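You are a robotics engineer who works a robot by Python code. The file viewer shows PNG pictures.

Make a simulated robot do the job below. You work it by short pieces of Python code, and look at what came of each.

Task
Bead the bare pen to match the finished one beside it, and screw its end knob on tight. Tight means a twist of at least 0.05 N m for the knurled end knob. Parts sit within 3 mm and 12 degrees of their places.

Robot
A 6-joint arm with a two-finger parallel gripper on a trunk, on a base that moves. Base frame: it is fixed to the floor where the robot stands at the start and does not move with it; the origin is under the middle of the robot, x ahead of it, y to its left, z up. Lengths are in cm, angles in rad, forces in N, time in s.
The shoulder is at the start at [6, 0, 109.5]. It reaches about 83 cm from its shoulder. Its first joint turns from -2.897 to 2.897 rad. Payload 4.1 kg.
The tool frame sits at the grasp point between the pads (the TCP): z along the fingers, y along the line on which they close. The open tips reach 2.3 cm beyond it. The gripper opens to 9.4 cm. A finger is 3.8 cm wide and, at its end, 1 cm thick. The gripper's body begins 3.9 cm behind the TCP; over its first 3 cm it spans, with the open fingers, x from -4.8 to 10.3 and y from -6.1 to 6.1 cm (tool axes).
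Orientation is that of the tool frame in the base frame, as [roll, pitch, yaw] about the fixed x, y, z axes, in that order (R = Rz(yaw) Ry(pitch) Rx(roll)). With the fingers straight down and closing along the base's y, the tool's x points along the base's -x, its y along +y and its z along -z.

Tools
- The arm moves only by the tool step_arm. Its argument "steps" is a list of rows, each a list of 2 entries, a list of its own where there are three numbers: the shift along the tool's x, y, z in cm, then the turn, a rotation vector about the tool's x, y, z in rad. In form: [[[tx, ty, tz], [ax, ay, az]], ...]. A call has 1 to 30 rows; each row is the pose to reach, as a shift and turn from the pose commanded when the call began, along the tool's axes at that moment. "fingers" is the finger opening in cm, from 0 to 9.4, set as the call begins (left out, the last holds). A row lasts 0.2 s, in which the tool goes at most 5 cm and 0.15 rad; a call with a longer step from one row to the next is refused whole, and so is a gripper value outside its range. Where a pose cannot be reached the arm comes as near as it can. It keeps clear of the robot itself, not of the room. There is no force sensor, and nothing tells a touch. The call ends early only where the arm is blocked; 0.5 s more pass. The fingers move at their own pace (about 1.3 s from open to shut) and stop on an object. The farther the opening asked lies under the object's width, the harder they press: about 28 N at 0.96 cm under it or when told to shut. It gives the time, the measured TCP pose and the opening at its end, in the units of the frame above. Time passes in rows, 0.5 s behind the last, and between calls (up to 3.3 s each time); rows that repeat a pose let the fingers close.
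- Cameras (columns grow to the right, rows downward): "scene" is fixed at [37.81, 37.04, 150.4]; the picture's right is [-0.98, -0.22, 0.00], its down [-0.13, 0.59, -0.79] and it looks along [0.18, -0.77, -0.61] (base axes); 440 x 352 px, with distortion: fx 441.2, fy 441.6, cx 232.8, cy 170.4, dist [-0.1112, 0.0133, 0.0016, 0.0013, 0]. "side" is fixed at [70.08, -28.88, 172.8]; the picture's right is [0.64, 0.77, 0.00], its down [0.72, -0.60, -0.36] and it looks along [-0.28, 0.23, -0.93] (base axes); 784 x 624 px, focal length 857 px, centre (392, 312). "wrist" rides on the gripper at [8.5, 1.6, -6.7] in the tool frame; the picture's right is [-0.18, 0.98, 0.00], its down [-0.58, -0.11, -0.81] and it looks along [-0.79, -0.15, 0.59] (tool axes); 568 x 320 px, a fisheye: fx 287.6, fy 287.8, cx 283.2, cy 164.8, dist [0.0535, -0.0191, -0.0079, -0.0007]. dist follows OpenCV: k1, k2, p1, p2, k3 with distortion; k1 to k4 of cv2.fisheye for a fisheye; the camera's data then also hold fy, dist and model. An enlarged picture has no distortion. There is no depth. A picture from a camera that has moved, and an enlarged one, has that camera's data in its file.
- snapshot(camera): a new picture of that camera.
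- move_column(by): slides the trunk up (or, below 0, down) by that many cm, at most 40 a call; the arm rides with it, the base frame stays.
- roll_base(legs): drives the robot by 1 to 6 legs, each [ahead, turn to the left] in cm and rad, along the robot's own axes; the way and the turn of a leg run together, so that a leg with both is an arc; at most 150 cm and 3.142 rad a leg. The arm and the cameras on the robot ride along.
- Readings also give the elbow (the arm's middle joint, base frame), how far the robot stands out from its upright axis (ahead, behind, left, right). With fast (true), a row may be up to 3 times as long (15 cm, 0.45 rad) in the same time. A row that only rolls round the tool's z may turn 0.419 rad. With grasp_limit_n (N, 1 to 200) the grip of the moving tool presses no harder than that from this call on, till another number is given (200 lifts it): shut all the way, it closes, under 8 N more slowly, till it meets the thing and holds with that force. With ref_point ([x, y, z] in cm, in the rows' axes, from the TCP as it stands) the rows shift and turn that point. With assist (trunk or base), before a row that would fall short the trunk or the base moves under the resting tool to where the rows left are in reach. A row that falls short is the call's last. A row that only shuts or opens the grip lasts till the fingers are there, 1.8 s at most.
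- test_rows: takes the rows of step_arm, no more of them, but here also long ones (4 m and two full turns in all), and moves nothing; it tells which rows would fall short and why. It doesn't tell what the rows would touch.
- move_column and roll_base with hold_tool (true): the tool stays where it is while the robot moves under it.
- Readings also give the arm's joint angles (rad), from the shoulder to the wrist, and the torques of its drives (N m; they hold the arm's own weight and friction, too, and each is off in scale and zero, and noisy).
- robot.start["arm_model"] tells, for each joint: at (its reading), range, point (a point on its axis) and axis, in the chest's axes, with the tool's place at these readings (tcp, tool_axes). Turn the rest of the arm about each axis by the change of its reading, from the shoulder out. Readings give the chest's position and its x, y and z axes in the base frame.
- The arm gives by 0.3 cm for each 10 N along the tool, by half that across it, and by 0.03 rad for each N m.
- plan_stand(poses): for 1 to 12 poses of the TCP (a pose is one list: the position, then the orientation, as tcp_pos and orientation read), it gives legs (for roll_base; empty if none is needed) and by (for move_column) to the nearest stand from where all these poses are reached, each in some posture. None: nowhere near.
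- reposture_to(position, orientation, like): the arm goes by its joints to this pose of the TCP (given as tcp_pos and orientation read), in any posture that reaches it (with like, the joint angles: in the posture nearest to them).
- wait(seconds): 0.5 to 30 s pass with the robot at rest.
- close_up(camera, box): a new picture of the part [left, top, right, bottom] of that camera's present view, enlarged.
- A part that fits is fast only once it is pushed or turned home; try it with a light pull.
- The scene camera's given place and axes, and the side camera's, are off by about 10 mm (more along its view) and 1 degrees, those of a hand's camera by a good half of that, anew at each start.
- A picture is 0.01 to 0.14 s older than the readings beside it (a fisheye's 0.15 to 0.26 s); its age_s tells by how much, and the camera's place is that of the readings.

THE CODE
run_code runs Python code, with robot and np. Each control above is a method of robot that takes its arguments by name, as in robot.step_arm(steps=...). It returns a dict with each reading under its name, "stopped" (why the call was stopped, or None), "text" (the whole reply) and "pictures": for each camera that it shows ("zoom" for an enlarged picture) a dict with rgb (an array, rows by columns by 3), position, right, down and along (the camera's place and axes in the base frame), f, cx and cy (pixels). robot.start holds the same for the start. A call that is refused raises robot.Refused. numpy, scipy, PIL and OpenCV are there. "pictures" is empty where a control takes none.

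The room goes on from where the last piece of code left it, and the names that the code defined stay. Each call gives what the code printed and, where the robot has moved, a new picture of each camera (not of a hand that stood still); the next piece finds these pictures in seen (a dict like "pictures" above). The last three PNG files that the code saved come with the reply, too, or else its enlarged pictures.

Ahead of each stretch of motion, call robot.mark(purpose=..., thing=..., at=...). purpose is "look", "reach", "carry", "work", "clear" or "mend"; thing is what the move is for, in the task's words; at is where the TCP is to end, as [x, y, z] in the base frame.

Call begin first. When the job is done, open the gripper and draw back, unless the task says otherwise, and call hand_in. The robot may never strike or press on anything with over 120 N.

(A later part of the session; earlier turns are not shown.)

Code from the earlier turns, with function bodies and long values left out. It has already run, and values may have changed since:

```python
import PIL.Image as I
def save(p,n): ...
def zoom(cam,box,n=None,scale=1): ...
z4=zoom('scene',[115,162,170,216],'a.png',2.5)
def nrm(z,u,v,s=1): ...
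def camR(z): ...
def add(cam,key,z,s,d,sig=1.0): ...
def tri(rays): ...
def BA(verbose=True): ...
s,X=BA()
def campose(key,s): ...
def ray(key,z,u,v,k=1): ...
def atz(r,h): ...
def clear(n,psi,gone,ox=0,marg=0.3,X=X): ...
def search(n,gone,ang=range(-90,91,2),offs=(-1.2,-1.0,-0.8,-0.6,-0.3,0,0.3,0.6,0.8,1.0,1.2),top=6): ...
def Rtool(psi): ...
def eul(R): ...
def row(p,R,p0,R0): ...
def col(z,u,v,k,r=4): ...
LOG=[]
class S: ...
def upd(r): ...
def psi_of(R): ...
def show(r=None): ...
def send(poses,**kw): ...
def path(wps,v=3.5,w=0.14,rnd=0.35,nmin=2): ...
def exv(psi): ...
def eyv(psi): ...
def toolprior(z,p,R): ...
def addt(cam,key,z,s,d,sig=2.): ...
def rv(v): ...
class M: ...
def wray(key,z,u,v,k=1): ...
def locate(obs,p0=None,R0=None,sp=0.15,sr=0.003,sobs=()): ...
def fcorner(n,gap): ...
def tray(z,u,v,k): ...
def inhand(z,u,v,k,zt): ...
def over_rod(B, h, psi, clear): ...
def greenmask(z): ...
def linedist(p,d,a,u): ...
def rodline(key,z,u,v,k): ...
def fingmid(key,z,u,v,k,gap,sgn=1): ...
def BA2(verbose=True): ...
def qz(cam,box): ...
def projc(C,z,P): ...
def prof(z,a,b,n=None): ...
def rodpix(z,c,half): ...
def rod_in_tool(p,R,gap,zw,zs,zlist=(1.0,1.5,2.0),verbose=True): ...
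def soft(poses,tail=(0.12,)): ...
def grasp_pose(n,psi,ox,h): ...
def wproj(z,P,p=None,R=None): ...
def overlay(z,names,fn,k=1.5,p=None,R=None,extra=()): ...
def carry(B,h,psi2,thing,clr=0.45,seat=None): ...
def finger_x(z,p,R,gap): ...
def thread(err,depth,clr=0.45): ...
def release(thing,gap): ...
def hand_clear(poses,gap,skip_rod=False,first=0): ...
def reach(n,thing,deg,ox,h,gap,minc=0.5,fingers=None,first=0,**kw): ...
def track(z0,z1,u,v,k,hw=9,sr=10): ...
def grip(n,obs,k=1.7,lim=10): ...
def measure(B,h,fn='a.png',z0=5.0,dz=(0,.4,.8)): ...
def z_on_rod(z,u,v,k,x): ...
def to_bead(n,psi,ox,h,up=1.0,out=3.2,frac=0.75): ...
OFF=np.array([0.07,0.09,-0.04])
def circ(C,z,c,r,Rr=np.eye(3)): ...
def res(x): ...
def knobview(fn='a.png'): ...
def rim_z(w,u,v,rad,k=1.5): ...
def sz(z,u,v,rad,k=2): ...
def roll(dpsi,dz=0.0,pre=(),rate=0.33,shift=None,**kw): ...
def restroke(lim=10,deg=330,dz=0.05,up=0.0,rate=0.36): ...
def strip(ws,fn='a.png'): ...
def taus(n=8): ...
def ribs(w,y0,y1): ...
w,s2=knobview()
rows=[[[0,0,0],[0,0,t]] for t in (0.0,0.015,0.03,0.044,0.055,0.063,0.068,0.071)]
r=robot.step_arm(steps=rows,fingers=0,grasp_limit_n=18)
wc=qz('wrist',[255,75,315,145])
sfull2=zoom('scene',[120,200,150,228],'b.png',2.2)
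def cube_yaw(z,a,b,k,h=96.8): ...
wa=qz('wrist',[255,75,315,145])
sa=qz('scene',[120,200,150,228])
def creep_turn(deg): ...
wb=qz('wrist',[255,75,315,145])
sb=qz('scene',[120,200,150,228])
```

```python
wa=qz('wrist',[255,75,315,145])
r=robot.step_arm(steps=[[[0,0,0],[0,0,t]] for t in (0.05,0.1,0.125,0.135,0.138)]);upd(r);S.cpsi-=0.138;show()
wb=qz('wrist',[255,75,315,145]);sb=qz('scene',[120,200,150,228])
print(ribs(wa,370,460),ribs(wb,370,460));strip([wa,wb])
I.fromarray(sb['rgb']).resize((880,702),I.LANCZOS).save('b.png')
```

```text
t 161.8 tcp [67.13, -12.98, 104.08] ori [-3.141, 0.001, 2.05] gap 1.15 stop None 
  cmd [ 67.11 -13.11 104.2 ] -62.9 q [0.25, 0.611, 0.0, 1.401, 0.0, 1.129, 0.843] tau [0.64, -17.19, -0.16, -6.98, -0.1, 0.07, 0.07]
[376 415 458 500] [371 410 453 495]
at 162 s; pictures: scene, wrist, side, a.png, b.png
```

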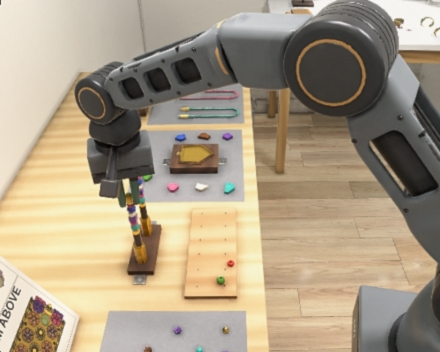

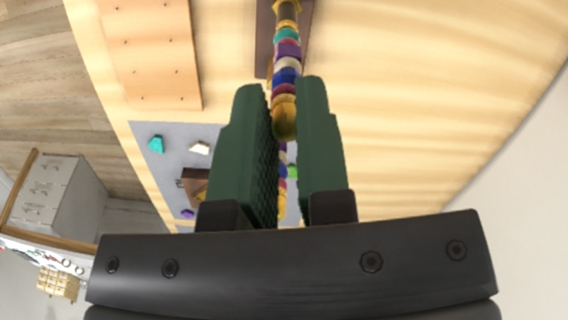

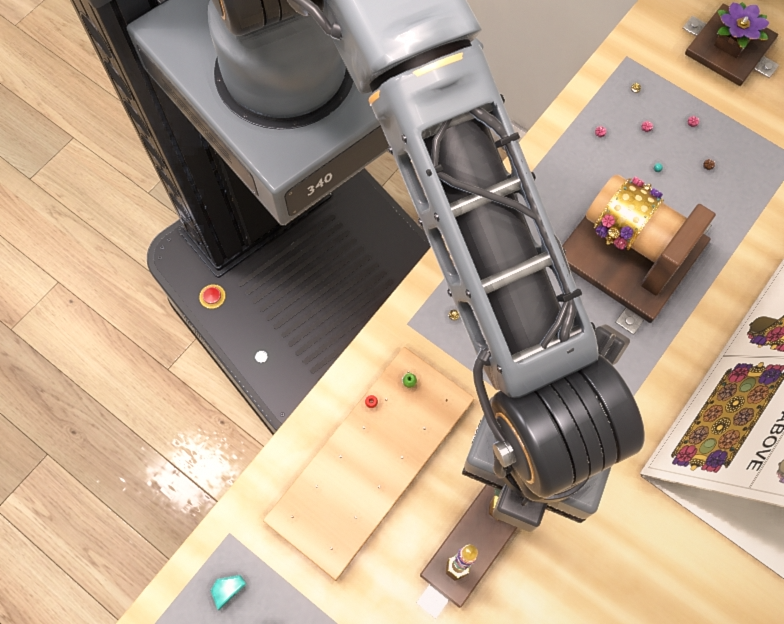

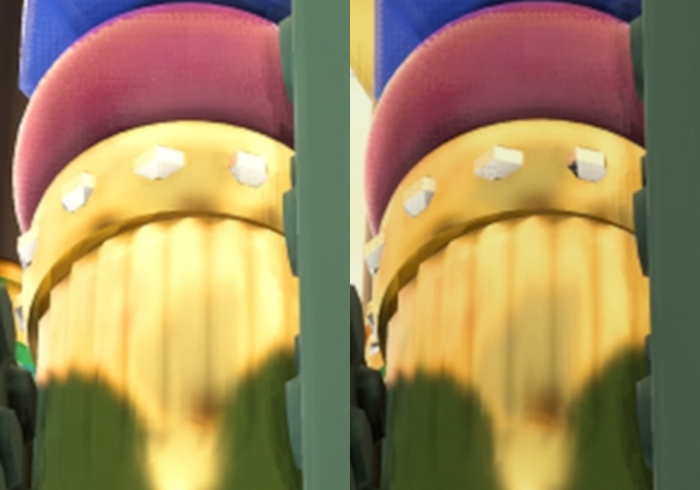

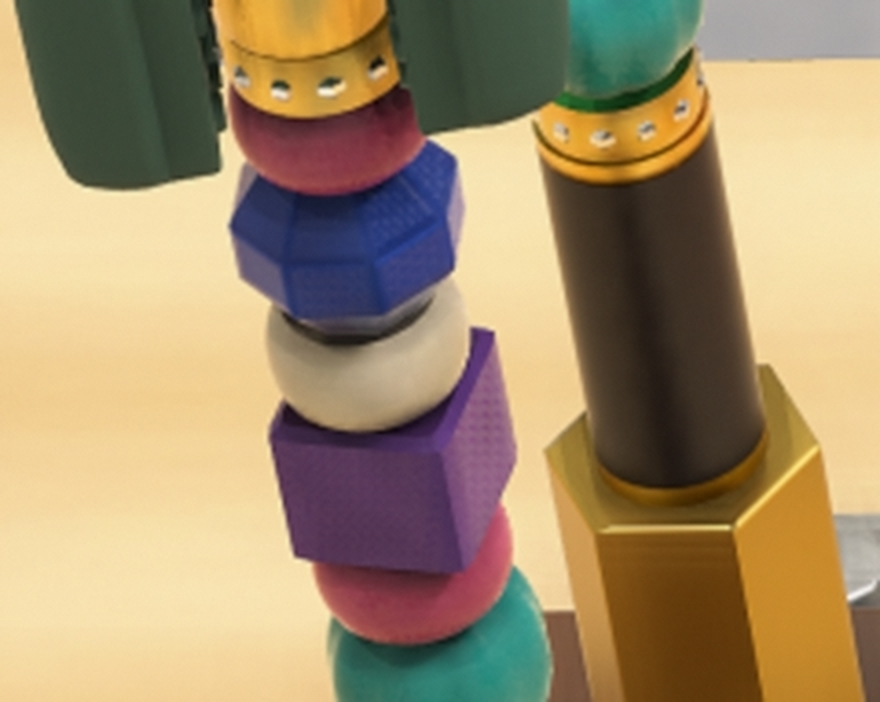

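```python
T=taus(5)
base=np.array([l['joint torques'][6] for l in LOG if l['t']<140]);print('free value',base.mean().round(3),'+-',(base.std()/np.sqrt(len(base))).round(3))
print('cube',cube_yaw(sb,(295,556),(462,572),2.0))
wc=qz('wrist',[255,75,315,145]);print(ribs(wb,370,460),ribs(wc,370,460))
sf=zoom('scene',[112,180,162,250],'a.png',2.2)
```

```text
tau7 [0.01 0.01 0.03 0.   0.01] mean 0.012 q7 [0.843, 0.843, 0.843, 0.843, 0.843] all [ 6.400e-01 -1.701e+01 -3.000e-02 -7.240e+00 -8.000e-02  9.000e-02
  1.000e-02]
free value -0.034 +- 0.004
cube (np.float64(4.2), np.float64(1.21))
[371 410 453 495] [371 410 453 495]
a.png 4.95 times; it has an f, cx and cy of its own (351, 440, 3) 2185.7 699.0 -47.8
at 164 s; pictures: scene, wrist, side, a.png
```

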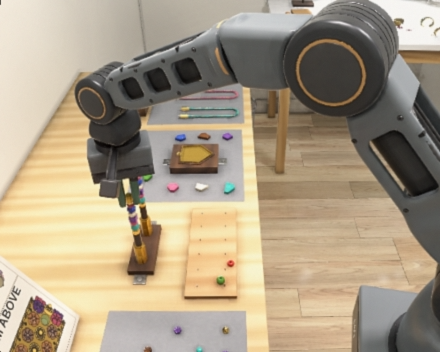

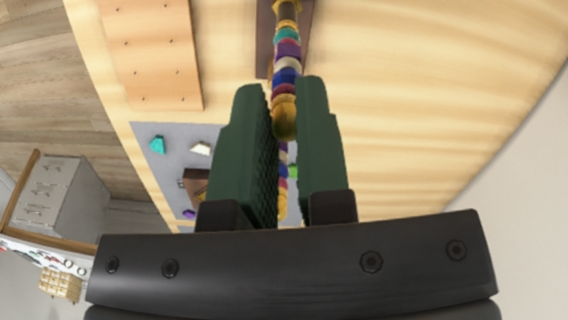

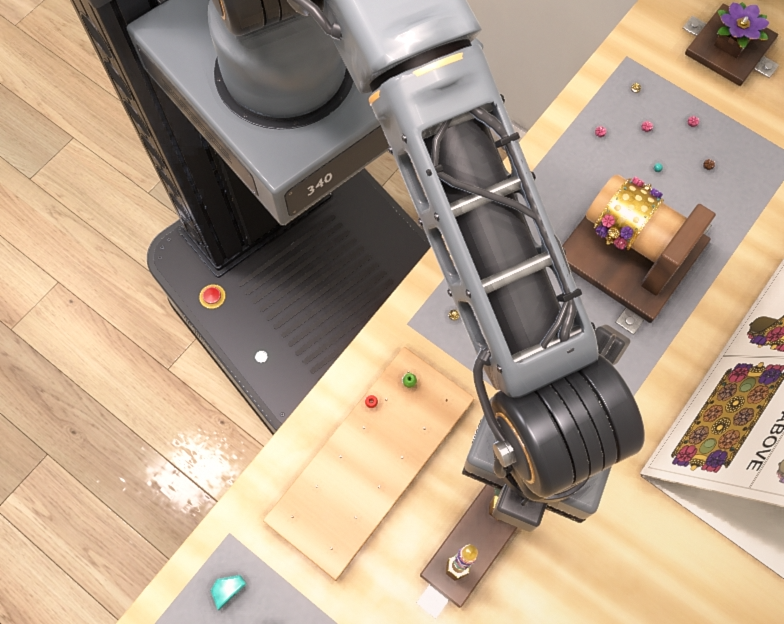

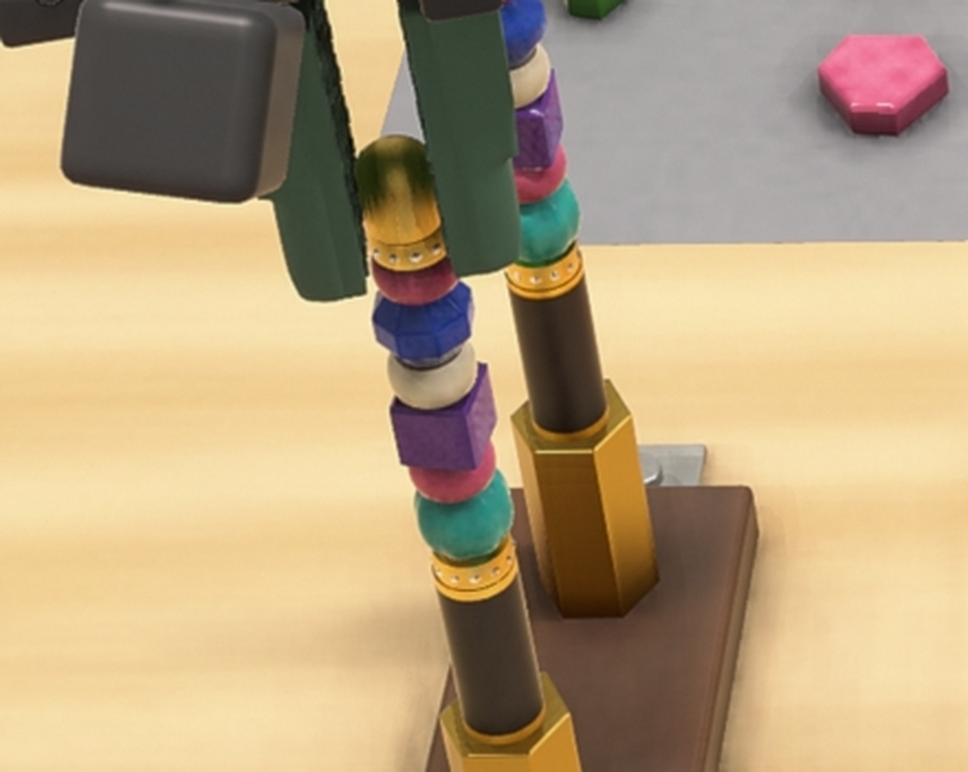

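```python
robot.mark(purpose='look',thing='end knob',at=[float(v) for v in S.cp+OFF-[0,0,0.35]])
wa=qz('wrist',[255,75,315,145]);z0=S.p.copy()
a=S.cp.copy()
r=send([(a-[0,0,d],S.cpsi) for d in (0.08,0.2,0.31,0.37,0.38)],fingers=0,grasp_limit_n=10);show()
wb=qz('wrist',[255,75,315,145]);strip([wa,wb]);print('hand sank by',(z0-S.p).round(2))
```

```text
t 165.4 tcp [67.13, -12.99, 104.06] ori [3.137, 0.003, 2.044] gap 1.2 stop None 
  cmd [ 67.11 -13.11 103.82] -62.9 q [0.25, 0.611, 0.0, 1.401, 0.0, 1.124, 0.848] tau [0.39, -13.26, -0.01, -4.61, -0.17, -0.03, 0.02]
hand sank by [0.   0.01 0.02]
at 165 s; pictures: scene, wrist, side, a.png
```

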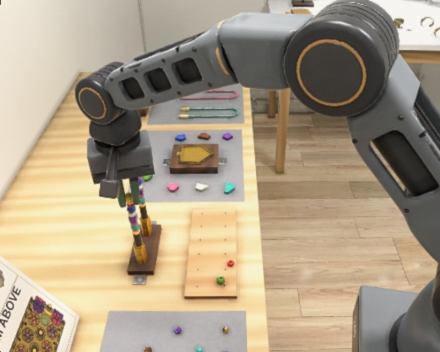

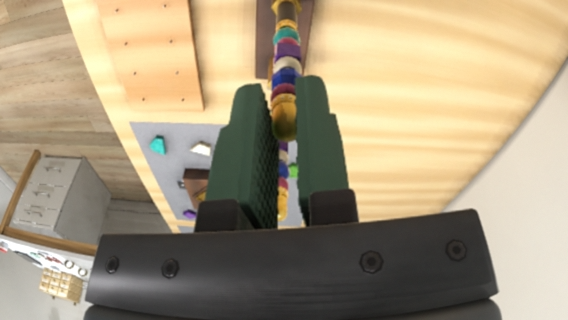

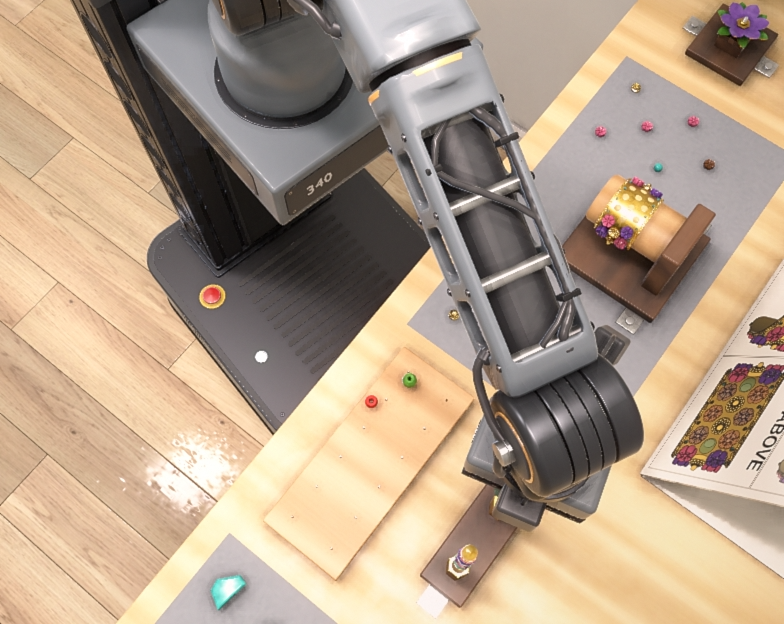

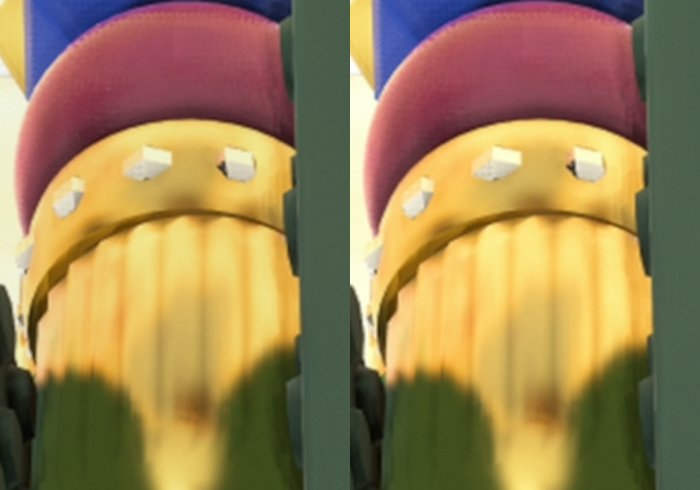

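```python
end=np.array([56.0,-13.0,114.0])
robot.mark(purpose='clear',thing='end knob',at=[float(v) for v in end])
send([(S.cp+[0,0,0.3],S.cpsi),(S.cp+[0,0,0.4],S.cpsi)])
send([(S.cp.copy(),S.cpsi)],fingers=2.4)
a=S.cp.copy();P=path([(a+[0,0,5.5],S.cpsi),(end-OFF,S.cpsi+0.5)],v=3.2)
STACK=103.1;print(hand_clear(P,2.4))
r=send(P,fingers=6.0);show()
f1=zoom('scene',[105,160,175,275],'a.png',2.6)
f2=zoom('side',[420,460,550,620],'b.png',1.3)
f3=zoom('scene',[116,163,158,236],'c.png',2.6)
```

```text
(0.32, 'stack', 0)
t 168.9 tcp [56.03, -13.05, 113.84] ori [-3.14, 0.002, 2.543] gap 5.94 stop None 
  cmd [ 55.93 -13.09 114.04] -34.3 q [0.316, 0.18, 0.0, 1.733, 0.0, 1.225, 0.283] tau [-0.19, -11.08, -0.15, -7.72, -0.1, 0.22, 0.01]
a.png 3.01 times; it has an f, cx and cy of its own (351, 440, 3) 1326.5 502.4 31.8
b.png 3.90 times; it has an f, cx and cy of its own (624, 784, 3) 3343.1 29.3 -577.2
c.png 4.76 times; it has an f, cx and cy of its own (351, 440, 3) 2101.2 679.8 35.5
at 169 s; pictures: scene, wrist, side, a.png, b.png, c.png
```

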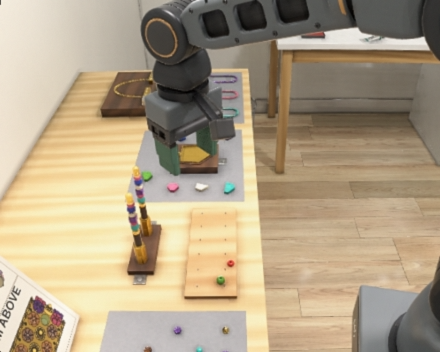

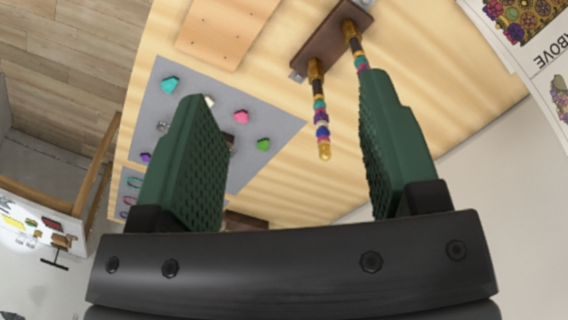

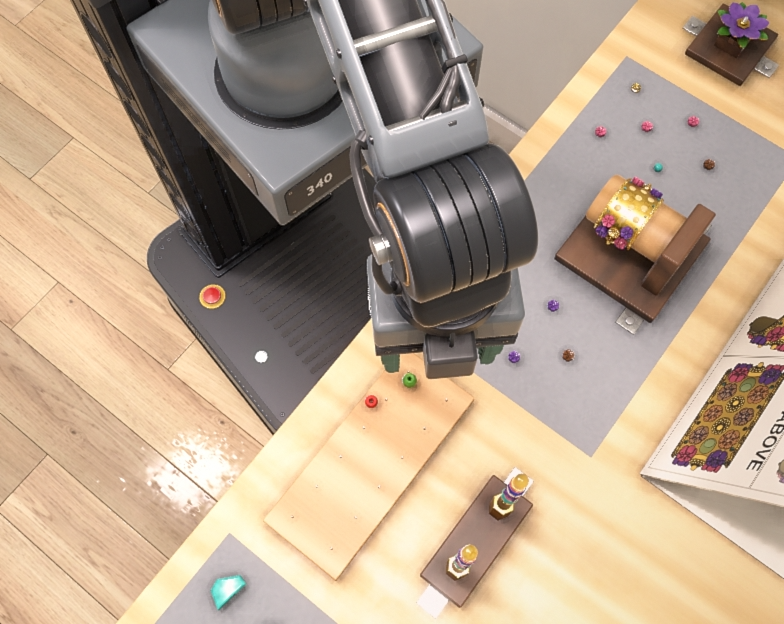

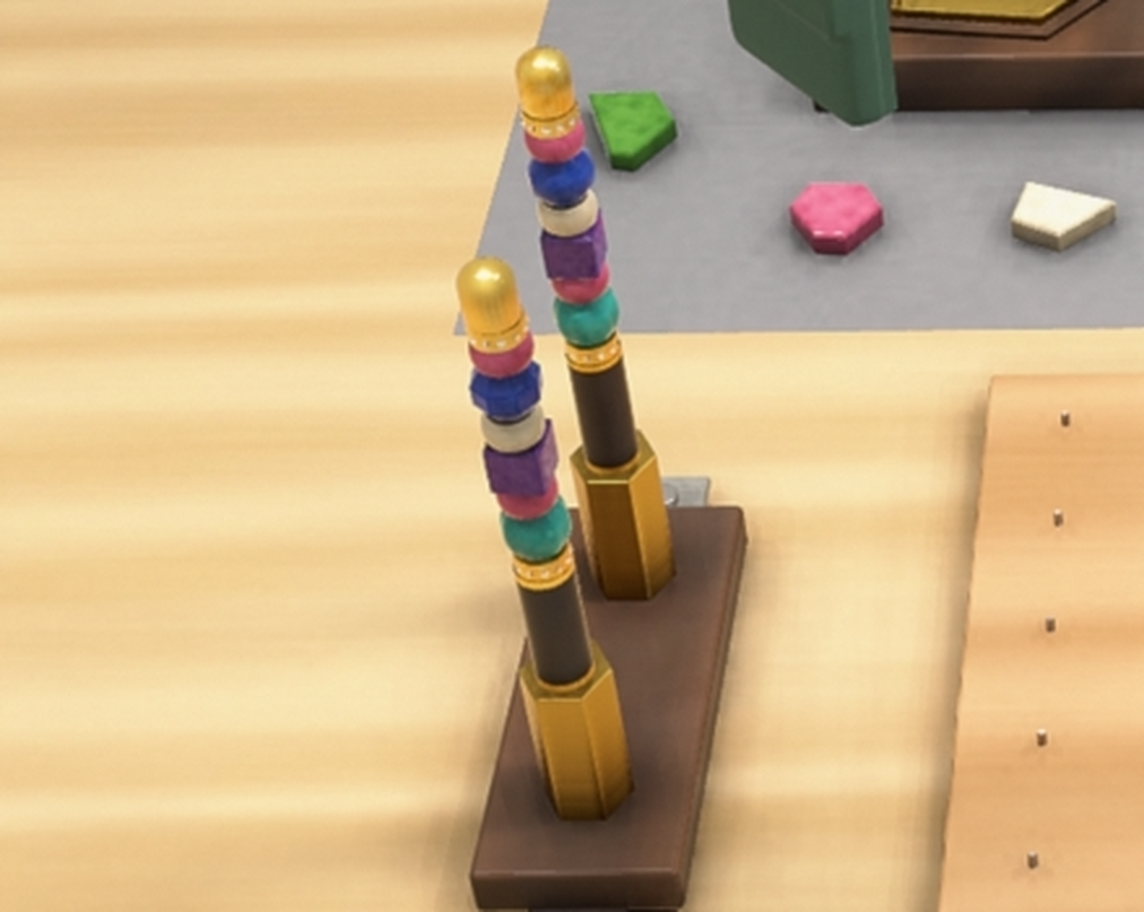

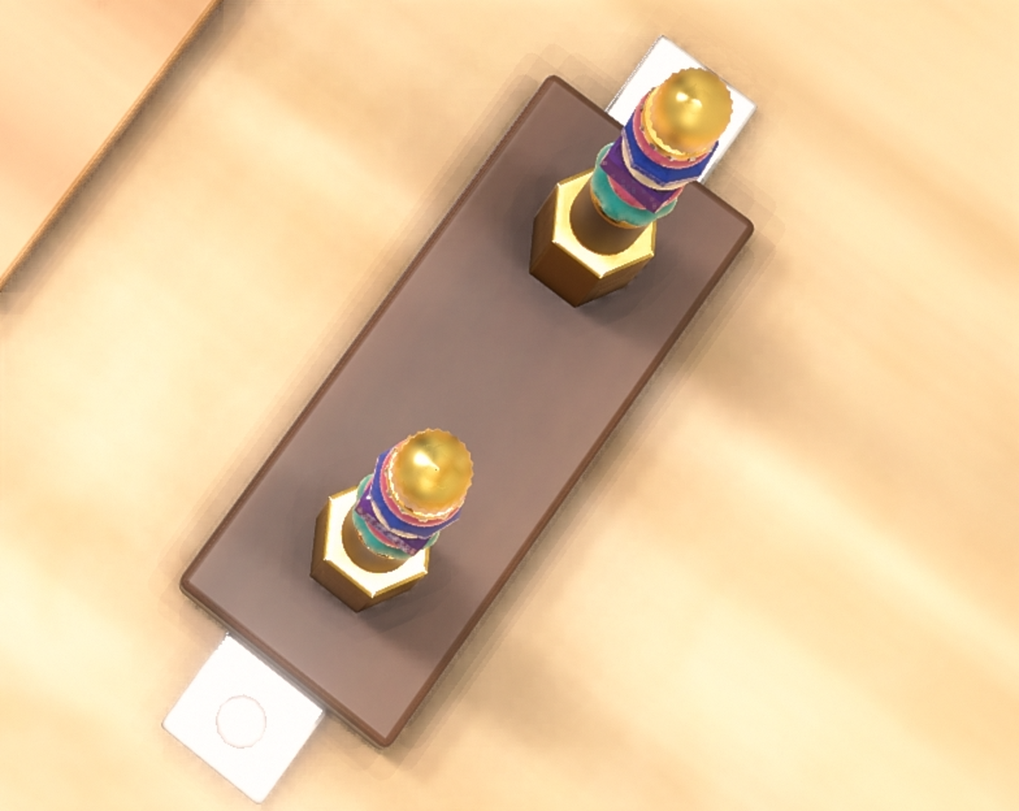

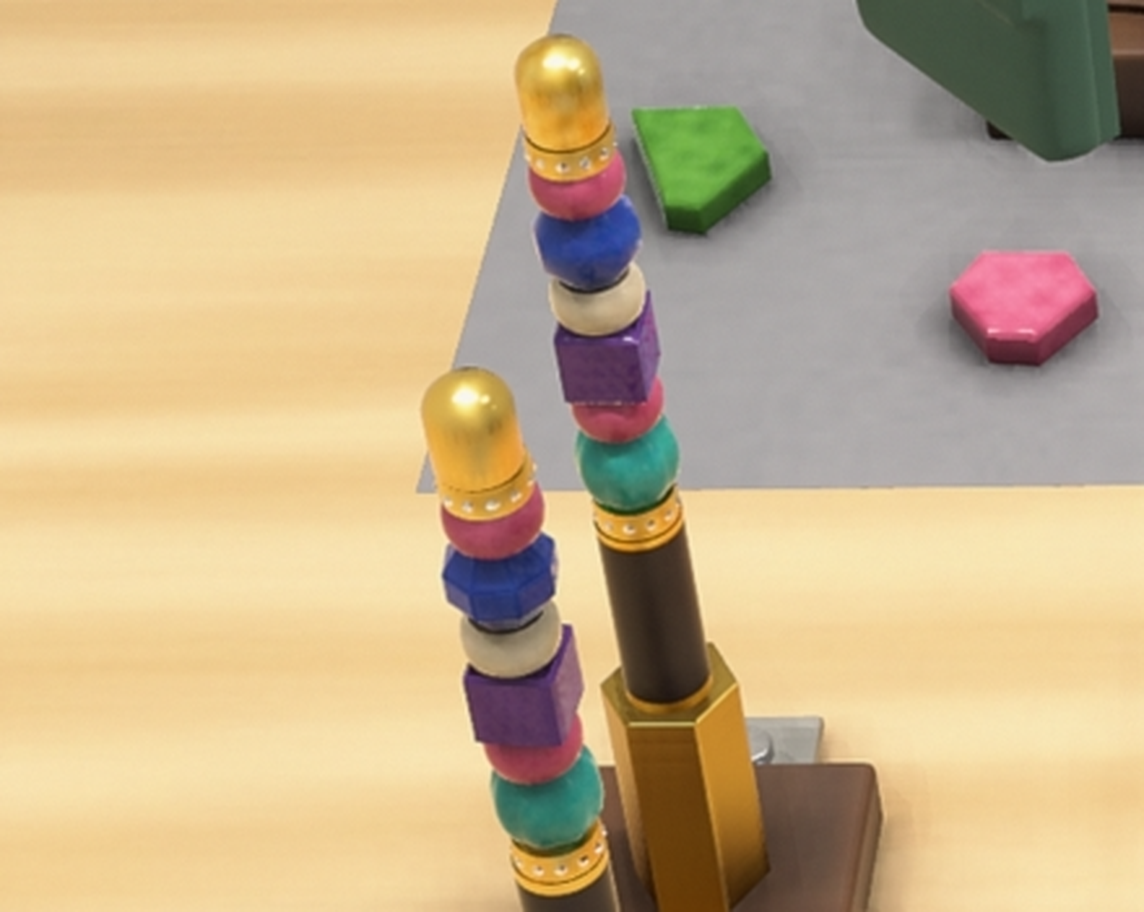

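```python
def zon(u,v,c,k=2.6):
    p,d=wray('scene',f3,u,v,k);t=np.linalg.norm((p-c)[:2])/np.linalg.norm(d[:2]);return round(float(p[2]+d[2]*t),2)
print('dome centres: new',zon(468,414,X['tip']),'sample',zon(558,78,X['sknob']))
print('cubes: new',cube_yaw(f3,(476,741),(558,746),2.6),'sample',cube_yaw(f3,(566,402),(645,403),2.6))
print('new knob',tri([wray('scene',f3,468,414,2.6),wray('side',f2,696,106,1.3)]).round(2),'rod',X['tip'].round(2))
```

```text
dome centres: new 102.34 sample 102.53
cubes: new (np.float64(6.8), np.float64(1.17)) sample (np.float64(10.5), np.float64(1.2))
new knob [ 67.23 -13.02 102.37] rod [ 67.23 -13.06 102.21]
at 169 s; pictures: none, as the robot has not moved
```

Request:
hand_in()

```text
Handed in.
```

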